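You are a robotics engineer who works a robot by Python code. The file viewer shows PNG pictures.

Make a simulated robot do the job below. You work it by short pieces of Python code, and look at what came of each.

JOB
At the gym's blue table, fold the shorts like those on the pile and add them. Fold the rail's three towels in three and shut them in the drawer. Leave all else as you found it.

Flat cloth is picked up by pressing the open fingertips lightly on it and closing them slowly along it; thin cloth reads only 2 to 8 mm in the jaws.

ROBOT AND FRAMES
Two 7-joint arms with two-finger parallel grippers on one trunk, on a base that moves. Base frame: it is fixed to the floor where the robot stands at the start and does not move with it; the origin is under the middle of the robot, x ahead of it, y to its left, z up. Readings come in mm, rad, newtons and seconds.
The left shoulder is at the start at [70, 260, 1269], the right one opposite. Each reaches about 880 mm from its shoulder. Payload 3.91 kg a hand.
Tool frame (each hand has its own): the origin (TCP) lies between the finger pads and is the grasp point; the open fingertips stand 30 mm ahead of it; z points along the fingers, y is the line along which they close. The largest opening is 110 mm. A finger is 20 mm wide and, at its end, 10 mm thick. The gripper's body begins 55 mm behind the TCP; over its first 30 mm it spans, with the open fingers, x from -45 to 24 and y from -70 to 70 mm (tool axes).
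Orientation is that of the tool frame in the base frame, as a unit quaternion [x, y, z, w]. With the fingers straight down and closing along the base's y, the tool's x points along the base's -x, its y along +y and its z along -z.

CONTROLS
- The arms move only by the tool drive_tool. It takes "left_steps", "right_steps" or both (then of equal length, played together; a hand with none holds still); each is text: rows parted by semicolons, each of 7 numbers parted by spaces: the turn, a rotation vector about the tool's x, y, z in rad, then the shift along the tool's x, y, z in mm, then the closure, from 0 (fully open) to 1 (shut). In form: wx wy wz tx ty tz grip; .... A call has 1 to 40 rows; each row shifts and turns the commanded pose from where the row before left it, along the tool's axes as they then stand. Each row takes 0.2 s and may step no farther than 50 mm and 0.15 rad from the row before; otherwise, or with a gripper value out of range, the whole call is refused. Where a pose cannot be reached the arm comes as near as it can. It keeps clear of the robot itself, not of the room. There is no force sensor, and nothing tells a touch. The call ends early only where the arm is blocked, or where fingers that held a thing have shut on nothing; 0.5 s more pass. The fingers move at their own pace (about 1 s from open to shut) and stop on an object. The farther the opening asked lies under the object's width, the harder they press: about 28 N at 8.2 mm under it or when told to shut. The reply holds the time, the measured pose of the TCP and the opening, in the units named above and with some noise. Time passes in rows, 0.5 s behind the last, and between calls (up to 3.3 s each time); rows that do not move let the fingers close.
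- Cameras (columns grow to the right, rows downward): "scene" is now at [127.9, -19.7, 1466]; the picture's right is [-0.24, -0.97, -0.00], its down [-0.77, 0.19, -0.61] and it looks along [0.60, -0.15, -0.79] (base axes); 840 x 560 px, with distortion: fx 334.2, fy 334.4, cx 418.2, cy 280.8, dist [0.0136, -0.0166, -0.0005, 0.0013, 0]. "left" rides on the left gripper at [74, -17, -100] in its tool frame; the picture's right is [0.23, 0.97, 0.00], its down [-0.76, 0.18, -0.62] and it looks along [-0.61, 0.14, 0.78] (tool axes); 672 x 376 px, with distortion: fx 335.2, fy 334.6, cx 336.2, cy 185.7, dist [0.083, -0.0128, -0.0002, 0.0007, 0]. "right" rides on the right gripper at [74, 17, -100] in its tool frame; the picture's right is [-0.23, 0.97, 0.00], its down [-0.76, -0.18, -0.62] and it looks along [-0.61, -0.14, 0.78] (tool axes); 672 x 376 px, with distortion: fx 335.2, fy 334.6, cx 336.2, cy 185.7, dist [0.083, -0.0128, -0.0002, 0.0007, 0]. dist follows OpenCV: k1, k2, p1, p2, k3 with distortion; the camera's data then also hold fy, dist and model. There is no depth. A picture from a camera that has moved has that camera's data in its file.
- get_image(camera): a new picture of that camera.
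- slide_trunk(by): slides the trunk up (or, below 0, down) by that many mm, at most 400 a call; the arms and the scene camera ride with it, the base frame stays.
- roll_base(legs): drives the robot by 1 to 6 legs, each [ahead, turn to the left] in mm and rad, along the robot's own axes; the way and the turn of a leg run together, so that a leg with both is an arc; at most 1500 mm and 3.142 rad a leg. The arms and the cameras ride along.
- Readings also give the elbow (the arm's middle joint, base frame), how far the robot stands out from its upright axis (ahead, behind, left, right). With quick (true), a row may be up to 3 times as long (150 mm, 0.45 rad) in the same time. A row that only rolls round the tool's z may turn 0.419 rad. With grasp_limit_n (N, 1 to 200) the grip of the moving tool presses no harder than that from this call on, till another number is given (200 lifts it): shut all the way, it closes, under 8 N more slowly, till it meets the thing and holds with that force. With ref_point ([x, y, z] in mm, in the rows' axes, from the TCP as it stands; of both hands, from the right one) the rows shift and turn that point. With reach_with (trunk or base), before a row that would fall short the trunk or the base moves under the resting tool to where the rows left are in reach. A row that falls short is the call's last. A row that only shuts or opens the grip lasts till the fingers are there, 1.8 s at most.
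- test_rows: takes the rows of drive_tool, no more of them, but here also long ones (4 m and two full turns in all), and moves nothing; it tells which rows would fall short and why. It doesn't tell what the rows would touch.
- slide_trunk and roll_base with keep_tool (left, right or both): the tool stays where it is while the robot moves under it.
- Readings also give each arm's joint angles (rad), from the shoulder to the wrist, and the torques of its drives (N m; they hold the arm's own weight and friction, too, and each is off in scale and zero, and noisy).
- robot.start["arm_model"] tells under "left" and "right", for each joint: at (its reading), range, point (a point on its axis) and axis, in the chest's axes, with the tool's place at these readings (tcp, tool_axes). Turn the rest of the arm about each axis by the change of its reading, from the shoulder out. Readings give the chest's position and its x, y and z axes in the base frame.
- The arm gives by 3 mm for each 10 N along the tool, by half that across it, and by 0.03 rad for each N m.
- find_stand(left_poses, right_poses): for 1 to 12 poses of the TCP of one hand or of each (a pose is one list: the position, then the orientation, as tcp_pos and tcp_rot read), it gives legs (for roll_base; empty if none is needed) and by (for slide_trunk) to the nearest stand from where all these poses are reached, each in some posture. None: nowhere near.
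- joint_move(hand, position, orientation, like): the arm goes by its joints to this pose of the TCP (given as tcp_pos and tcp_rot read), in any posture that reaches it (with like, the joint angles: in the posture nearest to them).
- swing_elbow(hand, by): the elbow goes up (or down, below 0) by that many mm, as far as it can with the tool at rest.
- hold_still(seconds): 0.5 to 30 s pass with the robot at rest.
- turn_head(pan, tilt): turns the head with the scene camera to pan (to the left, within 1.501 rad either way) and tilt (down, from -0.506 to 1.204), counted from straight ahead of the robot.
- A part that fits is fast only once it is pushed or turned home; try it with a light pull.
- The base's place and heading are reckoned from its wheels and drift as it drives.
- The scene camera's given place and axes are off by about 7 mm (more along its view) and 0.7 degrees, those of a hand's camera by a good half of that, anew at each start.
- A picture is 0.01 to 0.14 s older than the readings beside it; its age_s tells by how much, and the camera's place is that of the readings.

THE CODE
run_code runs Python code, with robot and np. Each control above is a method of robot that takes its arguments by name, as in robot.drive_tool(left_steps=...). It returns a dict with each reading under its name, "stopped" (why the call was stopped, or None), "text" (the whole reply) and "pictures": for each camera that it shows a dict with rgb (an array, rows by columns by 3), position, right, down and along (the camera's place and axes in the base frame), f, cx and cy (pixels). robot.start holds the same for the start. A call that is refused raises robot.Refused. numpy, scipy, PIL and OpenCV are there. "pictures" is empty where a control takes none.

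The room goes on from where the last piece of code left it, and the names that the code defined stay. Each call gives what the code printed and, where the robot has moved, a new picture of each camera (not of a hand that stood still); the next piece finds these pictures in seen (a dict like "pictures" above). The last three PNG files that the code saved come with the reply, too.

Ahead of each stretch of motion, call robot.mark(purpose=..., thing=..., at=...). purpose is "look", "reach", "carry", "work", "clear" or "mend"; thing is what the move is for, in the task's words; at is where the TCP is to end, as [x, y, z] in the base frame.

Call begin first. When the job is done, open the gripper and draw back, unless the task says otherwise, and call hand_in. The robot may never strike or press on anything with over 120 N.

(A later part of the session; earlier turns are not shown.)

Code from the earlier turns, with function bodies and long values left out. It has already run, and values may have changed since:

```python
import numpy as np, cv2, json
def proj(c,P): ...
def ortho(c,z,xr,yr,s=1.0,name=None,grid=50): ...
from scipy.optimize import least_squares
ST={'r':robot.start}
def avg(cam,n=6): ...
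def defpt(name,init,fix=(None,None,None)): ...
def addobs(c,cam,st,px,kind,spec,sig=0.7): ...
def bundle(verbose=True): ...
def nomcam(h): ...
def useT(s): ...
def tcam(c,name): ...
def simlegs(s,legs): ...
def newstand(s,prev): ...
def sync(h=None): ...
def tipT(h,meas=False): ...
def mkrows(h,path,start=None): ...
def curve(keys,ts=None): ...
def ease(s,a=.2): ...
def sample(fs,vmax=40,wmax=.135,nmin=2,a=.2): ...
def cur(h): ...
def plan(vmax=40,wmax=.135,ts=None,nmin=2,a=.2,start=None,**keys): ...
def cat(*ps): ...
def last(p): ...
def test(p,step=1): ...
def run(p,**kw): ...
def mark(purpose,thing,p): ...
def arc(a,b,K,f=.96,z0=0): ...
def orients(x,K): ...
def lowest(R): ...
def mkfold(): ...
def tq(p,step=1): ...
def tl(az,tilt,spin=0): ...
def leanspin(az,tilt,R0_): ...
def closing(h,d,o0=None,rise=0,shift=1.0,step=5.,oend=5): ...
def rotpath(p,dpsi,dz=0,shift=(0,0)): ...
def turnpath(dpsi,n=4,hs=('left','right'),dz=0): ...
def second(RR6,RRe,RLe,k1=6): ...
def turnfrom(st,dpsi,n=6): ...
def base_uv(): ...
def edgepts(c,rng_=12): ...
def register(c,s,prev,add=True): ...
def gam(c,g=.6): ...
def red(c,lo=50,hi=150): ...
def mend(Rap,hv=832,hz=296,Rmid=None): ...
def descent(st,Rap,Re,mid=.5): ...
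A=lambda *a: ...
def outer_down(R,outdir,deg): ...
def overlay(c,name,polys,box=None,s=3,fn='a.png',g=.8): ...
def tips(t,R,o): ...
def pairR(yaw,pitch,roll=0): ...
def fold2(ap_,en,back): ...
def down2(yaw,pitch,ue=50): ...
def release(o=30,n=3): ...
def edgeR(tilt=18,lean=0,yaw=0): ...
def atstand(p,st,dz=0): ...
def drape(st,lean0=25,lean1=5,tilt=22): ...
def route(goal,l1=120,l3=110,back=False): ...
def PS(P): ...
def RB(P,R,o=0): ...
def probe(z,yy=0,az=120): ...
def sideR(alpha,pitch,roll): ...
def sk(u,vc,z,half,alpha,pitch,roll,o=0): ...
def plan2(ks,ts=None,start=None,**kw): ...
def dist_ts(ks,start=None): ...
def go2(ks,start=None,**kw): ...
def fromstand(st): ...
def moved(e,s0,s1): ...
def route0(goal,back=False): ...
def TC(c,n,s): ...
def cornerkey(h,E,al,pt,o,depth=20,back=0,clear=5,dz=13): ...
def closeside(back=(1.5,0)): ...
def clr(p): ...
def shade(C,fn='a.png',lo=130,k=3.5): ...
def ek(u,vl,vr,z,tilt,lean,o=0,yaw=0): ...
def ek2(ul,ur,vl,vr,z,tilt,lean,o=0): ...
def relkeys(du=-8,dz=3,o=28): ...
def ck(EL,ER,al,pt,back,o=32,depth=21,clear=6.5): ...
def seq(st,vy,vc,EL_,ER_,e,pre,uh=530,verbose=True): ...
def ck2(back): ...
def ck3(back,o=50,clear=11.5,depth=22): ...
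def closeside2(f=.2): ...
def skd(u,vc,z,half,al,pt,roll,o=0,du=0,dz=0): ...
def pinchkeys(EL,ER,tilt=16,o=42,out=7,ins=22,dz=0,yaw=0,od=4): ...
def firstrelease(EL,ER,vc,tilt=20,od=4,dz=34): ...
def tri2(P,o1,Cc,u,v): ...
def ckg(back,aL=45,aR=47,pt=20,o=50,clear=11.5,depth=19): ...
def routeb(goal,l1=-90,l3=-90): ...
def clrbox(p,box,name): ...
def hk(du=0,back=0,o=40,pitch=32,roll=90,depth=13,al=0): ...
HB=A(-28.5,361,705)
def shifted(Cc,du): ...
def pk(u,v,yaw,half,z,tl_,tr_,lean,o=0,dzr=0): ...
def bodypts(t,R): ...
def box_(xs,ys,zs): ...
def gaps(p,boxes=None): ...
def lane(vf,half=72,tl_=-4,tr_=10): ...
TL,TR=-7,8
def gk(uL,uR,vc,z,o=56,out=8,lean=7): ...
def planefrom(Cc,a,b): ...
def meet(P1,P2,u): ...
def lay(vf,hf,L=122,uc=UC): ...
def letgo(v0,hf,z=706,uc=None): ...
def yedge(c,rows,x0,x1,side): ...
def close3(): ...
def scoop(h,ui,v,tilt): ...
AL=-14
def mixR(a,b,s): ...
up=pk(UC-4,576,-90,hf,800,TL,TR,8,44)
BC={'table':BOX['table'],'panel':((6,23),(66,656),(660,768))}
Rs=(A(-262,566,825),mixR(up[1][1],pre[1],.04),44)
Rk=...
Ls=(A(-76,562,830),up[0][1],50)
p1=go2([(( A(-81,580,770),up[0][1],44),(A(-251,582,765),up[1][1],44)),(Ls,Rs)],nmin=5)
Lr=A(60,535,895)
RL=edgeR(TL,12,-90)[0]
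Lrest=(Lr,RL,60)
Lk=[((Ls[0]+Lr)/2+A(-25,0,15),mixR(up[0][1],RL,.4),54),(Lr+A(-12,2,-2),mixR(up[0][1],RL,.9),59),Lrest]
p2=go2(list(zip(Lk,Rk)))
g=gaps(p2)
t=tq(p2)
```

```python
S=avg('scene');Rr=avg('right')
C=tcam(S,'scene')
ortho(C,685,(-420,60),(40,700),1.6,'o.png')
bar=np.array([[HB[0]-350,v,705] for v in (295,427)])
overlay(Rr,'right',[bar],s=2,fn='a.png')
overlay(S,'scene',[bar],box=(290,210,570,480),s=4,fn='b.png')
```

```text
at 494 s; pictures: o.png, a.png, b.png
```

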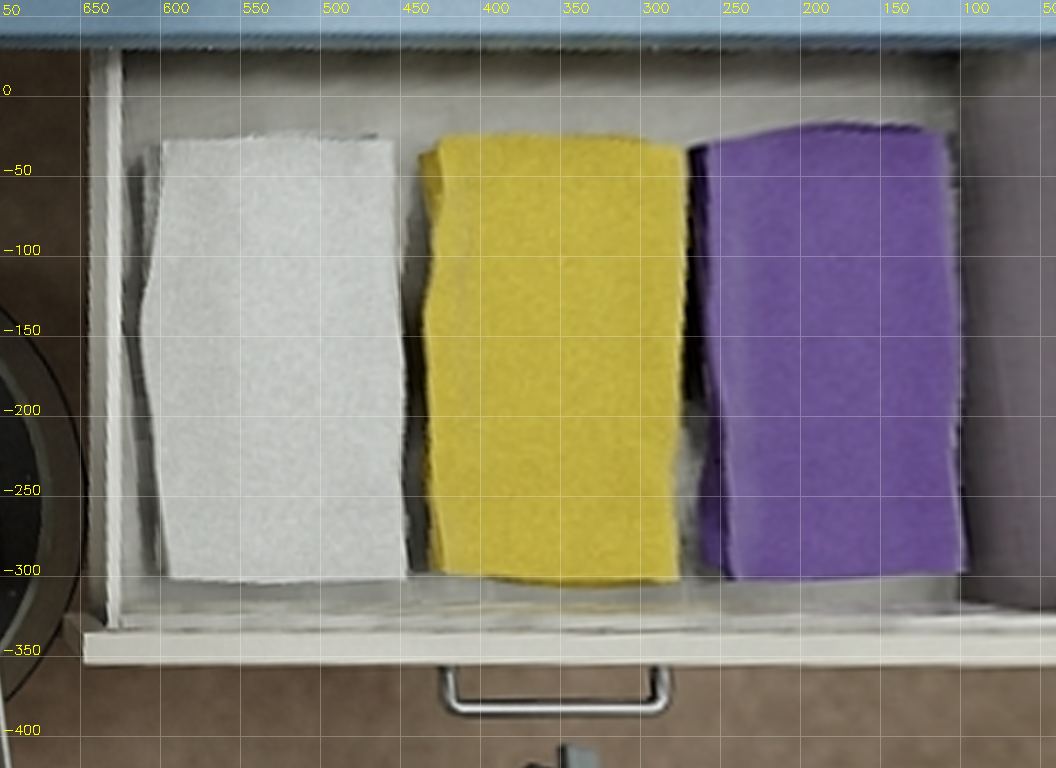

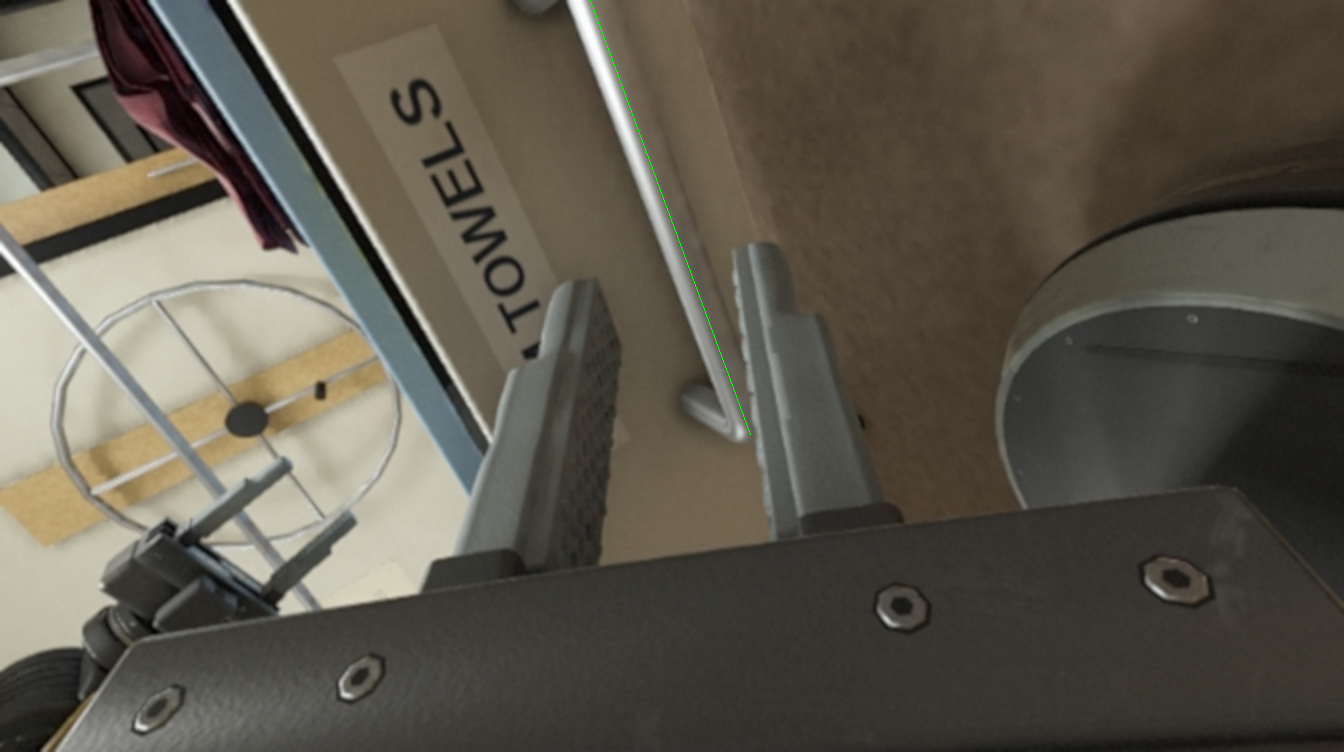

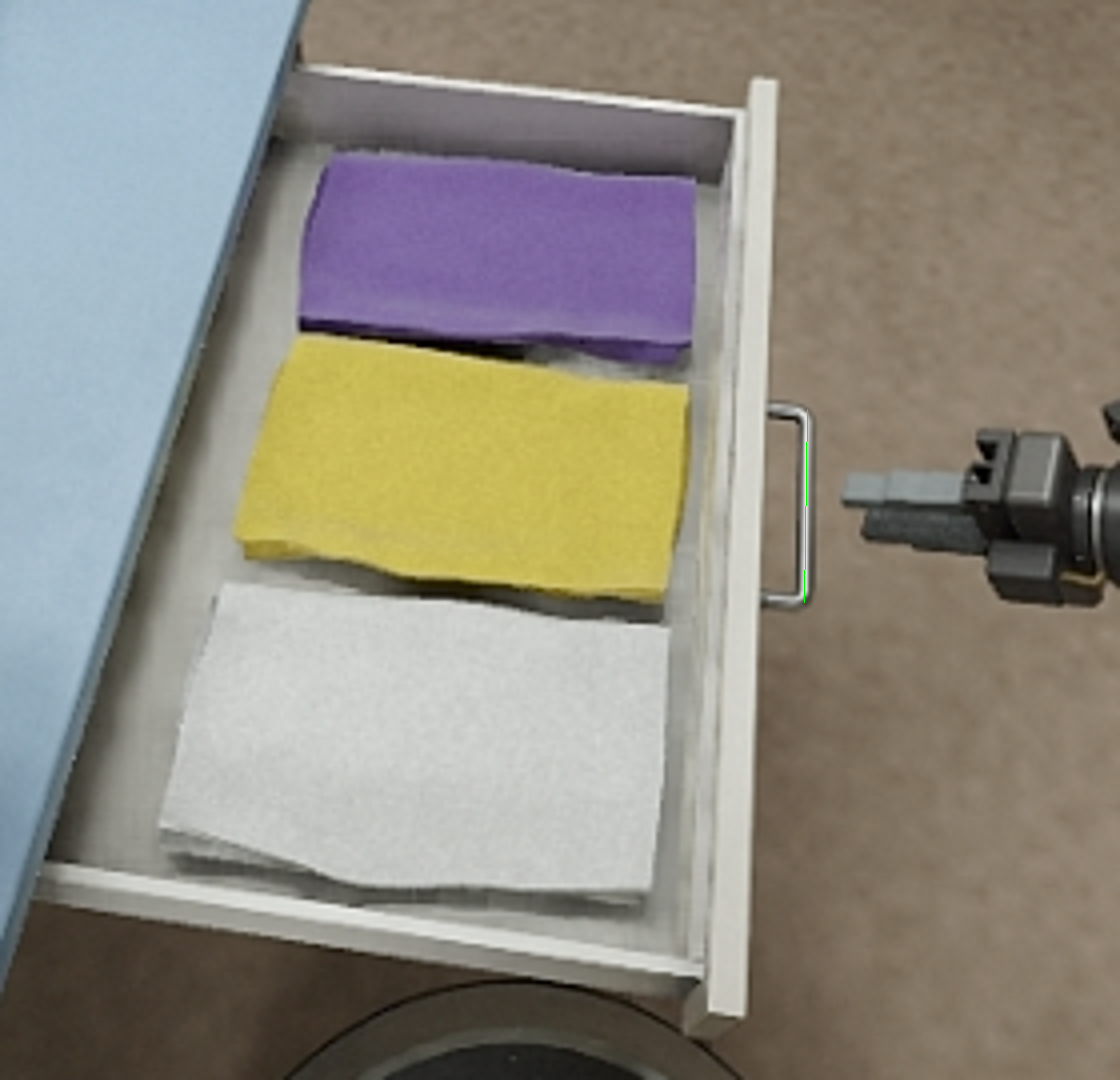

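```python
CR=tcam(Rr,'right');CS=tcam(S,'scene')
def dline(Cc,px,u,z):
    P=np.array([[u,v,z] for v in np.linspace(280,440,161)]);p=proj(Cc,P)
    i=np.argmin(np.linalg.norm(p-px,axis=1));i=min(max(i,1),159);t=p[i+1]-p[i-1];t/=np.linalg.norm(t);d=px-p[i];return t[0]*d[1]-t[1]*d[0]
obs=[(CR,A(579,4,0)[:2]/2-.5),(CR,A(651,200,0)[:2]/2-.5),(CR,A(722,385,0)[:2]/2-.5),(CS,A(805.5,450,0)[:2]/4+[290,210]-.5),(CS,A(804,570,0)[:2]/4+[290,210]-.5)]
sol=least_squares(lambda x:[dline(c,p,*x) for c,p in obs],[-378,705]);print(sol.x,sol.fun)
ub,zb=sol.x
t,R=tipT('right',True);print('bar in tool from tip',R.T@(A(ub,361,zb)-t))
def hb(u,back=0,o=28,depth=16):
    R=sideR(AL,32,90)[1];return (A(u,361,zb)+(depth-back)*R[:,2],R,o)
pa=plan(right=[hb(ub)],nmin=4);
pp=plan(right=[hb(ub+345,o=0)],start={'right':hb(ub,o=0)},vmax=28)
print(gaps(pa),tq(cat(pa,pp)),len(pp['right']))
print(ST['r'].keys())
```

```text
[-377.8  707.6] [-0.3  0.4 -0.   0.  -0. ]
bar in tool from tip [ 0.4 -2.7 32.8]
{'r-panel': 4, 'r-fwall': 21} ok /20 16
dict_keys(['stopped', 'text', 't', 'left_tcp_pos', 'left_tcp_rot', 'left_opening', 'left_joint angles', 'left_joint torques', 'left_elbow', 'right_tcp_pos', 'right_tcp_rot', 'right_opening', 'right_joint angles', 'right_joint torques', 'right_elbow', 'trunk travel left (down, up)', 'robot x, y, heading', 'stands out', 'chest position', 'chest axes', 'head pan, tilt', 'pictures', 'arm_model', "left joints allow a turn about the tool's z of", "right joints allow a turn about the tool's z of", 'stopped in leg 2', 'stopped in leg 1'])
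at 494 s; pictures: scene
```

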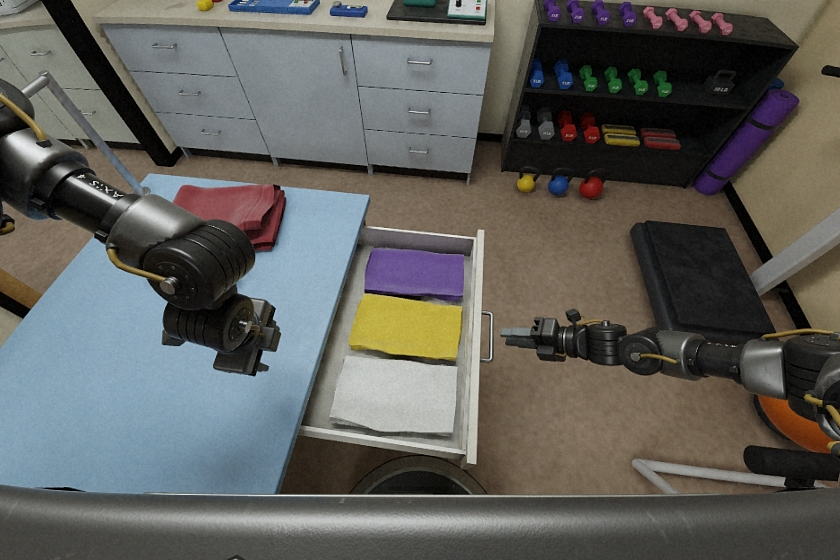

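```python
zb=707.
pa=plan(right=[hb(ub,o=25,depth=14.5)],nmin=4)
print(gaps(pa))
pa['right'].append(hb(ub,o=0,depth=14.5))
mark('reach','drawer handle',pa);r=run(pa);print(r['right_joint torques'])
```

```text
{'r-panel': 6, 'r-fwall': 23}
right tip [-367.2  358.5  696.9] err [-1.4  0.4 -2.4] rot err 0.007 open 13.2 q [0.72, 0.69, -1.73, 1.25, 0.04, 0.36, -0.78] elbow [-702.4  536.4 1050. ]
rows 5 t 495.9 chest z 1286.9
[23.14, 6.09, 7.28, 6.3, 1.79, 1.46, 0.32]
at 496 s; pictures: scene, right
```

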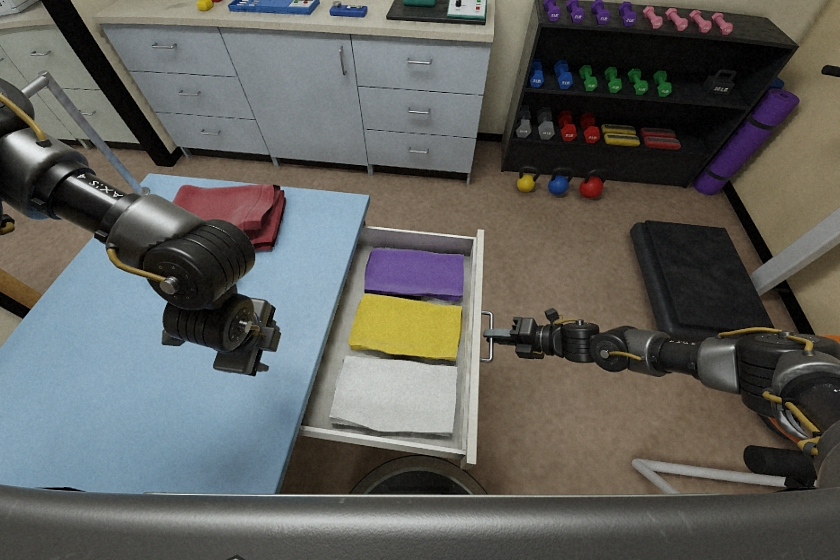

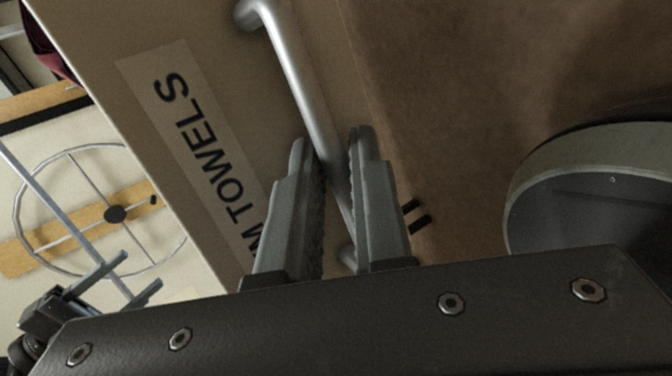

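```python
zb=704.
k1=hb(ub+20,o=0,depth=14.5);k2=hb(ub+349,o=0,depth=14.5)
pp=plan(right=[k1,k2],ts=[0,20,349],vmax=24,a=.3)
print(len(pp['right']),tq(pp),[round(k[0][0]) for k in pp['right']])
mark('work','drawer',pp);r=run(pp);print(r['right_joint torques'])
```

```text
21 ok /21 [-364, -358, -349, -336, -319, -298, -274, -251, -227, -203, -179, -156, -132, -108, -85, -64, -47, -34, -24, -19, -17]
right tip [-17.3 356.7 696.6] err [-0.5 -1.3  0.3] rot err 0.013 open 13.0 q [0.74, -0.13, -1.67, 0.61, -0.06, 0.19, -0.72] elbow [-401.2  529.1 1012. ]
rows 21 t 500.5 chest z 1288.1
[19.86, -13.99, 4.29, 6.38, 1.06, 1.06, 0.46]
at 500 s; pictures: scene, right
```

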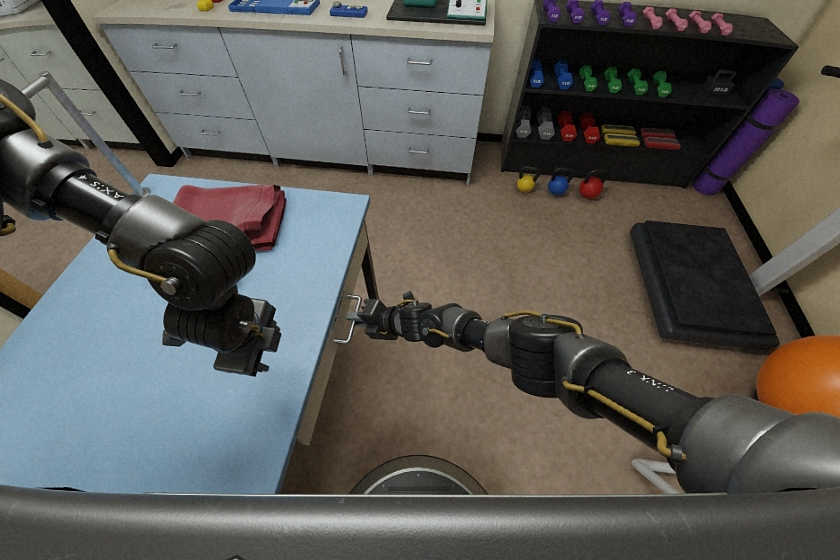

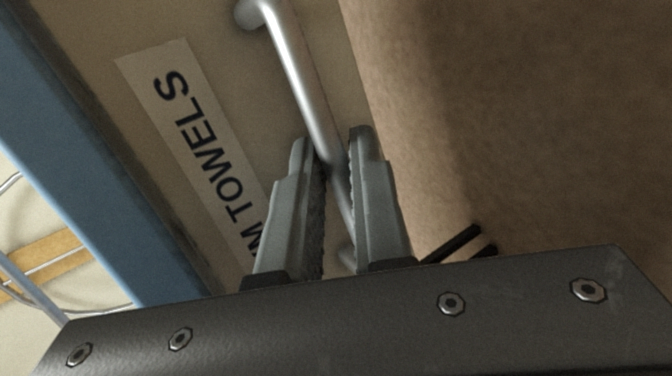

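```python
t0=tipT('right',True)[0]
ph={'right':[hb(ub+349+d,o=0,depth=14.5) for d in (2.5,5)]}
mark('work','drawer',ph);r=run(ph);print(r['right_joint torques'],tipT('right',True)[0]-t0)
```

```text
right tip [-17.3 356.6 696.7] err [-5.5 -1.4  0.4] rot err 0.015 open 13.0 q [0.74, -0.13, -1.67, 0.6, -0.06, 0.19, -0.72] elbow [-399.3  529.7 1012. ]
rows 2 t 501.1 chest z 1288.2
[21.88, -19.16, 4.08, 8.13, 1.0, 1.29, 0.52] [ 0.  -0.1  0. ]
at 501 s; pictures: scene
```

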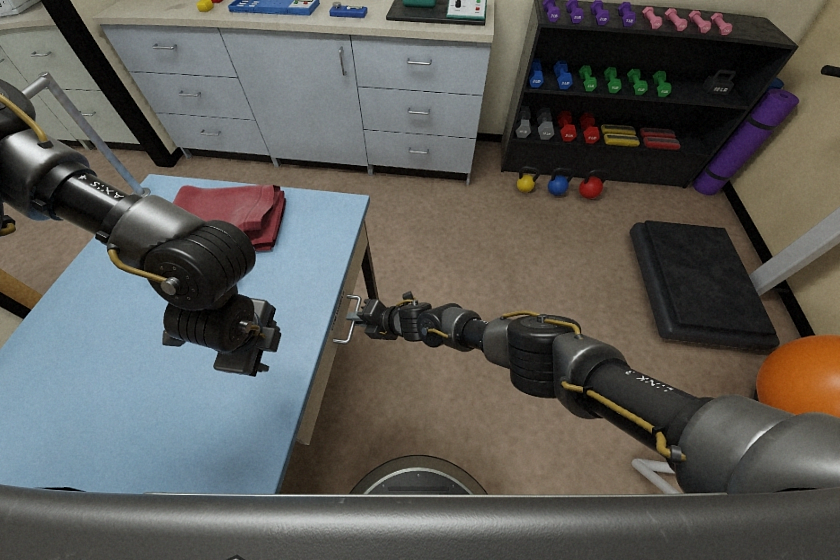

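```python
k0=hb(ub+349.5,o=0,depth=14.5);k1=hb(ub+349.5,o=27,depth=14.5)
kb=hb(ub+349.5,back=55,o=30,depth=14.5)
ke=(A(-190,400,840),kb[1],70)
pw=plan(right=[kb,ke],ts=[0,70,230],start={'right':k1})
pw['right']=[k0,k1]+pw['right']
print(gaps(pw,BC),tq(pw))
mark('clear','drawer',pw);r=run(pw)
```

```text
{'r-table': 39, 'r-panel': 7} ok /11
right tip [-190.   399.9  840. ] err [ 0.  -0.1 -0. ] rot err 0.005 open 71.0 q [0.87, 0.57, -1.66, 1.79, -0.12, -0.27, -0.62] elbow [-657.1  488.6 1071. ]
rows 11 t 504.1 chest z 1287.6
at 504 s; pictures: scene, right
```

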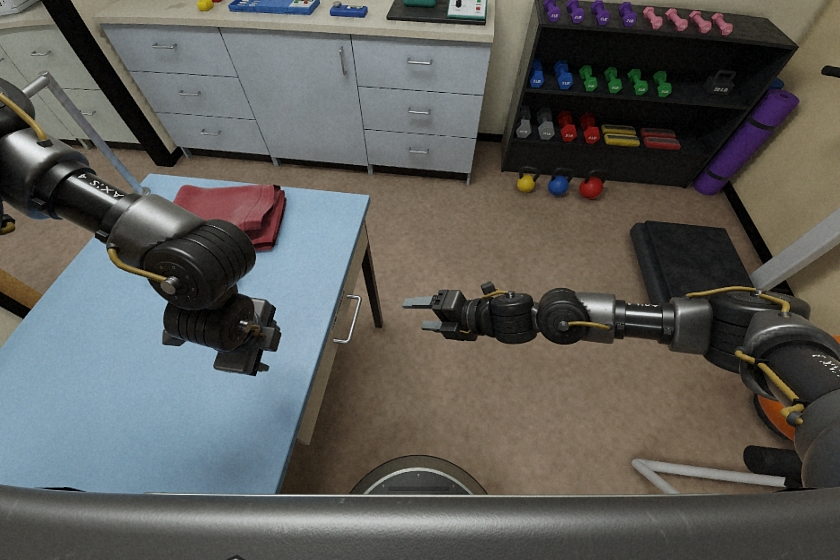

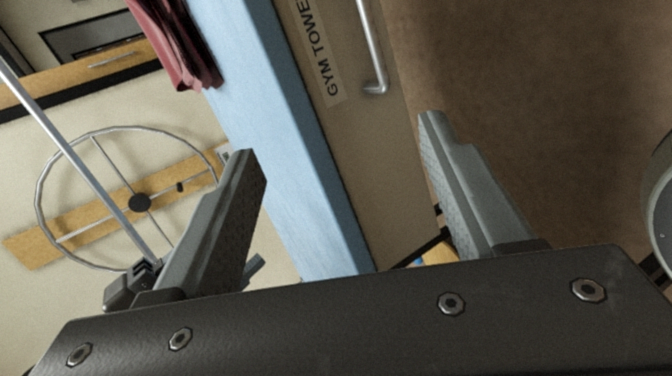

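```python
S=avg('scene');Rr=avg('right')
bar=np.array([[-28.5,v,705] for v in (295,427)])
overlay(S,'scene',[bar],box=(130,160,430,460),s=3.5,fn='b.png')
overlay(Rr,'right',[bar],s=2,fn='a.png')
```

```text
at 504 s; pictures: b.png, a.png
```

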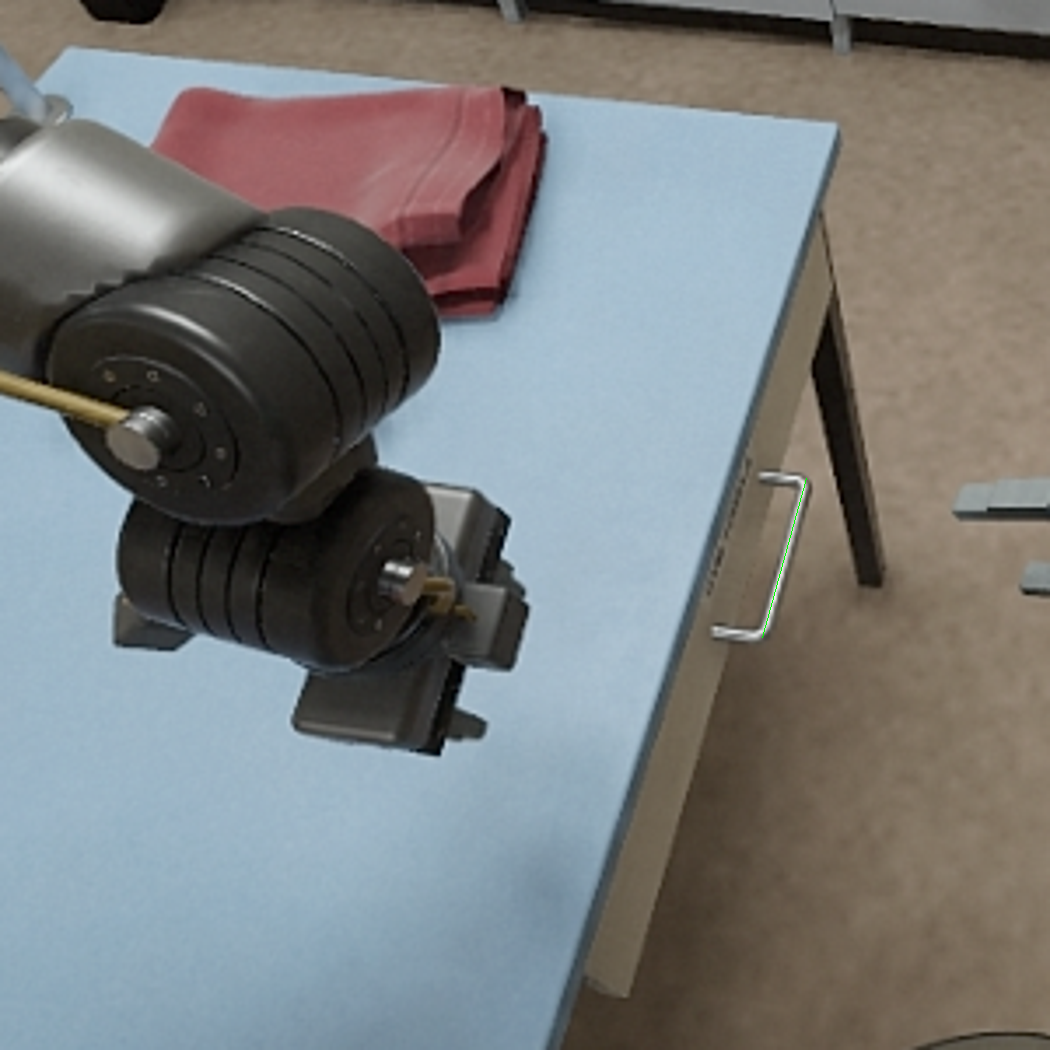

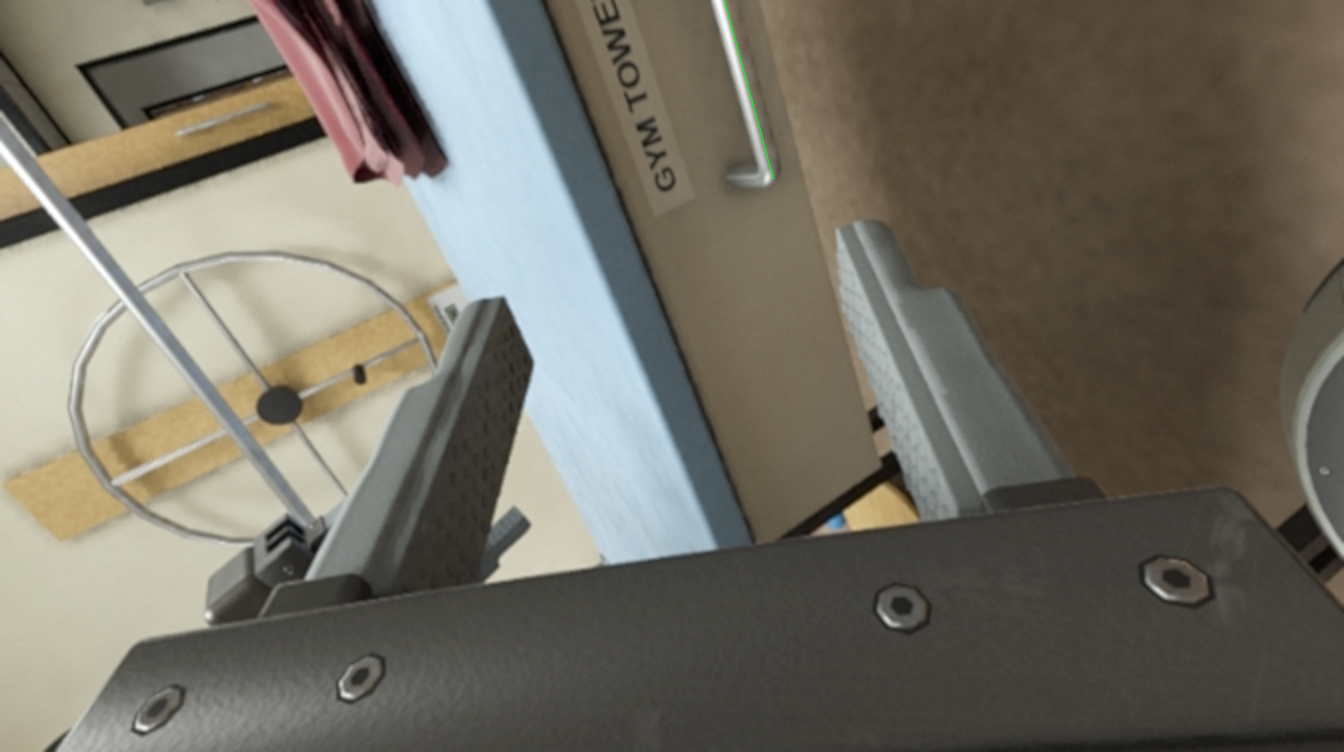

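Request:
hand_in()

```text
Handed in.
```

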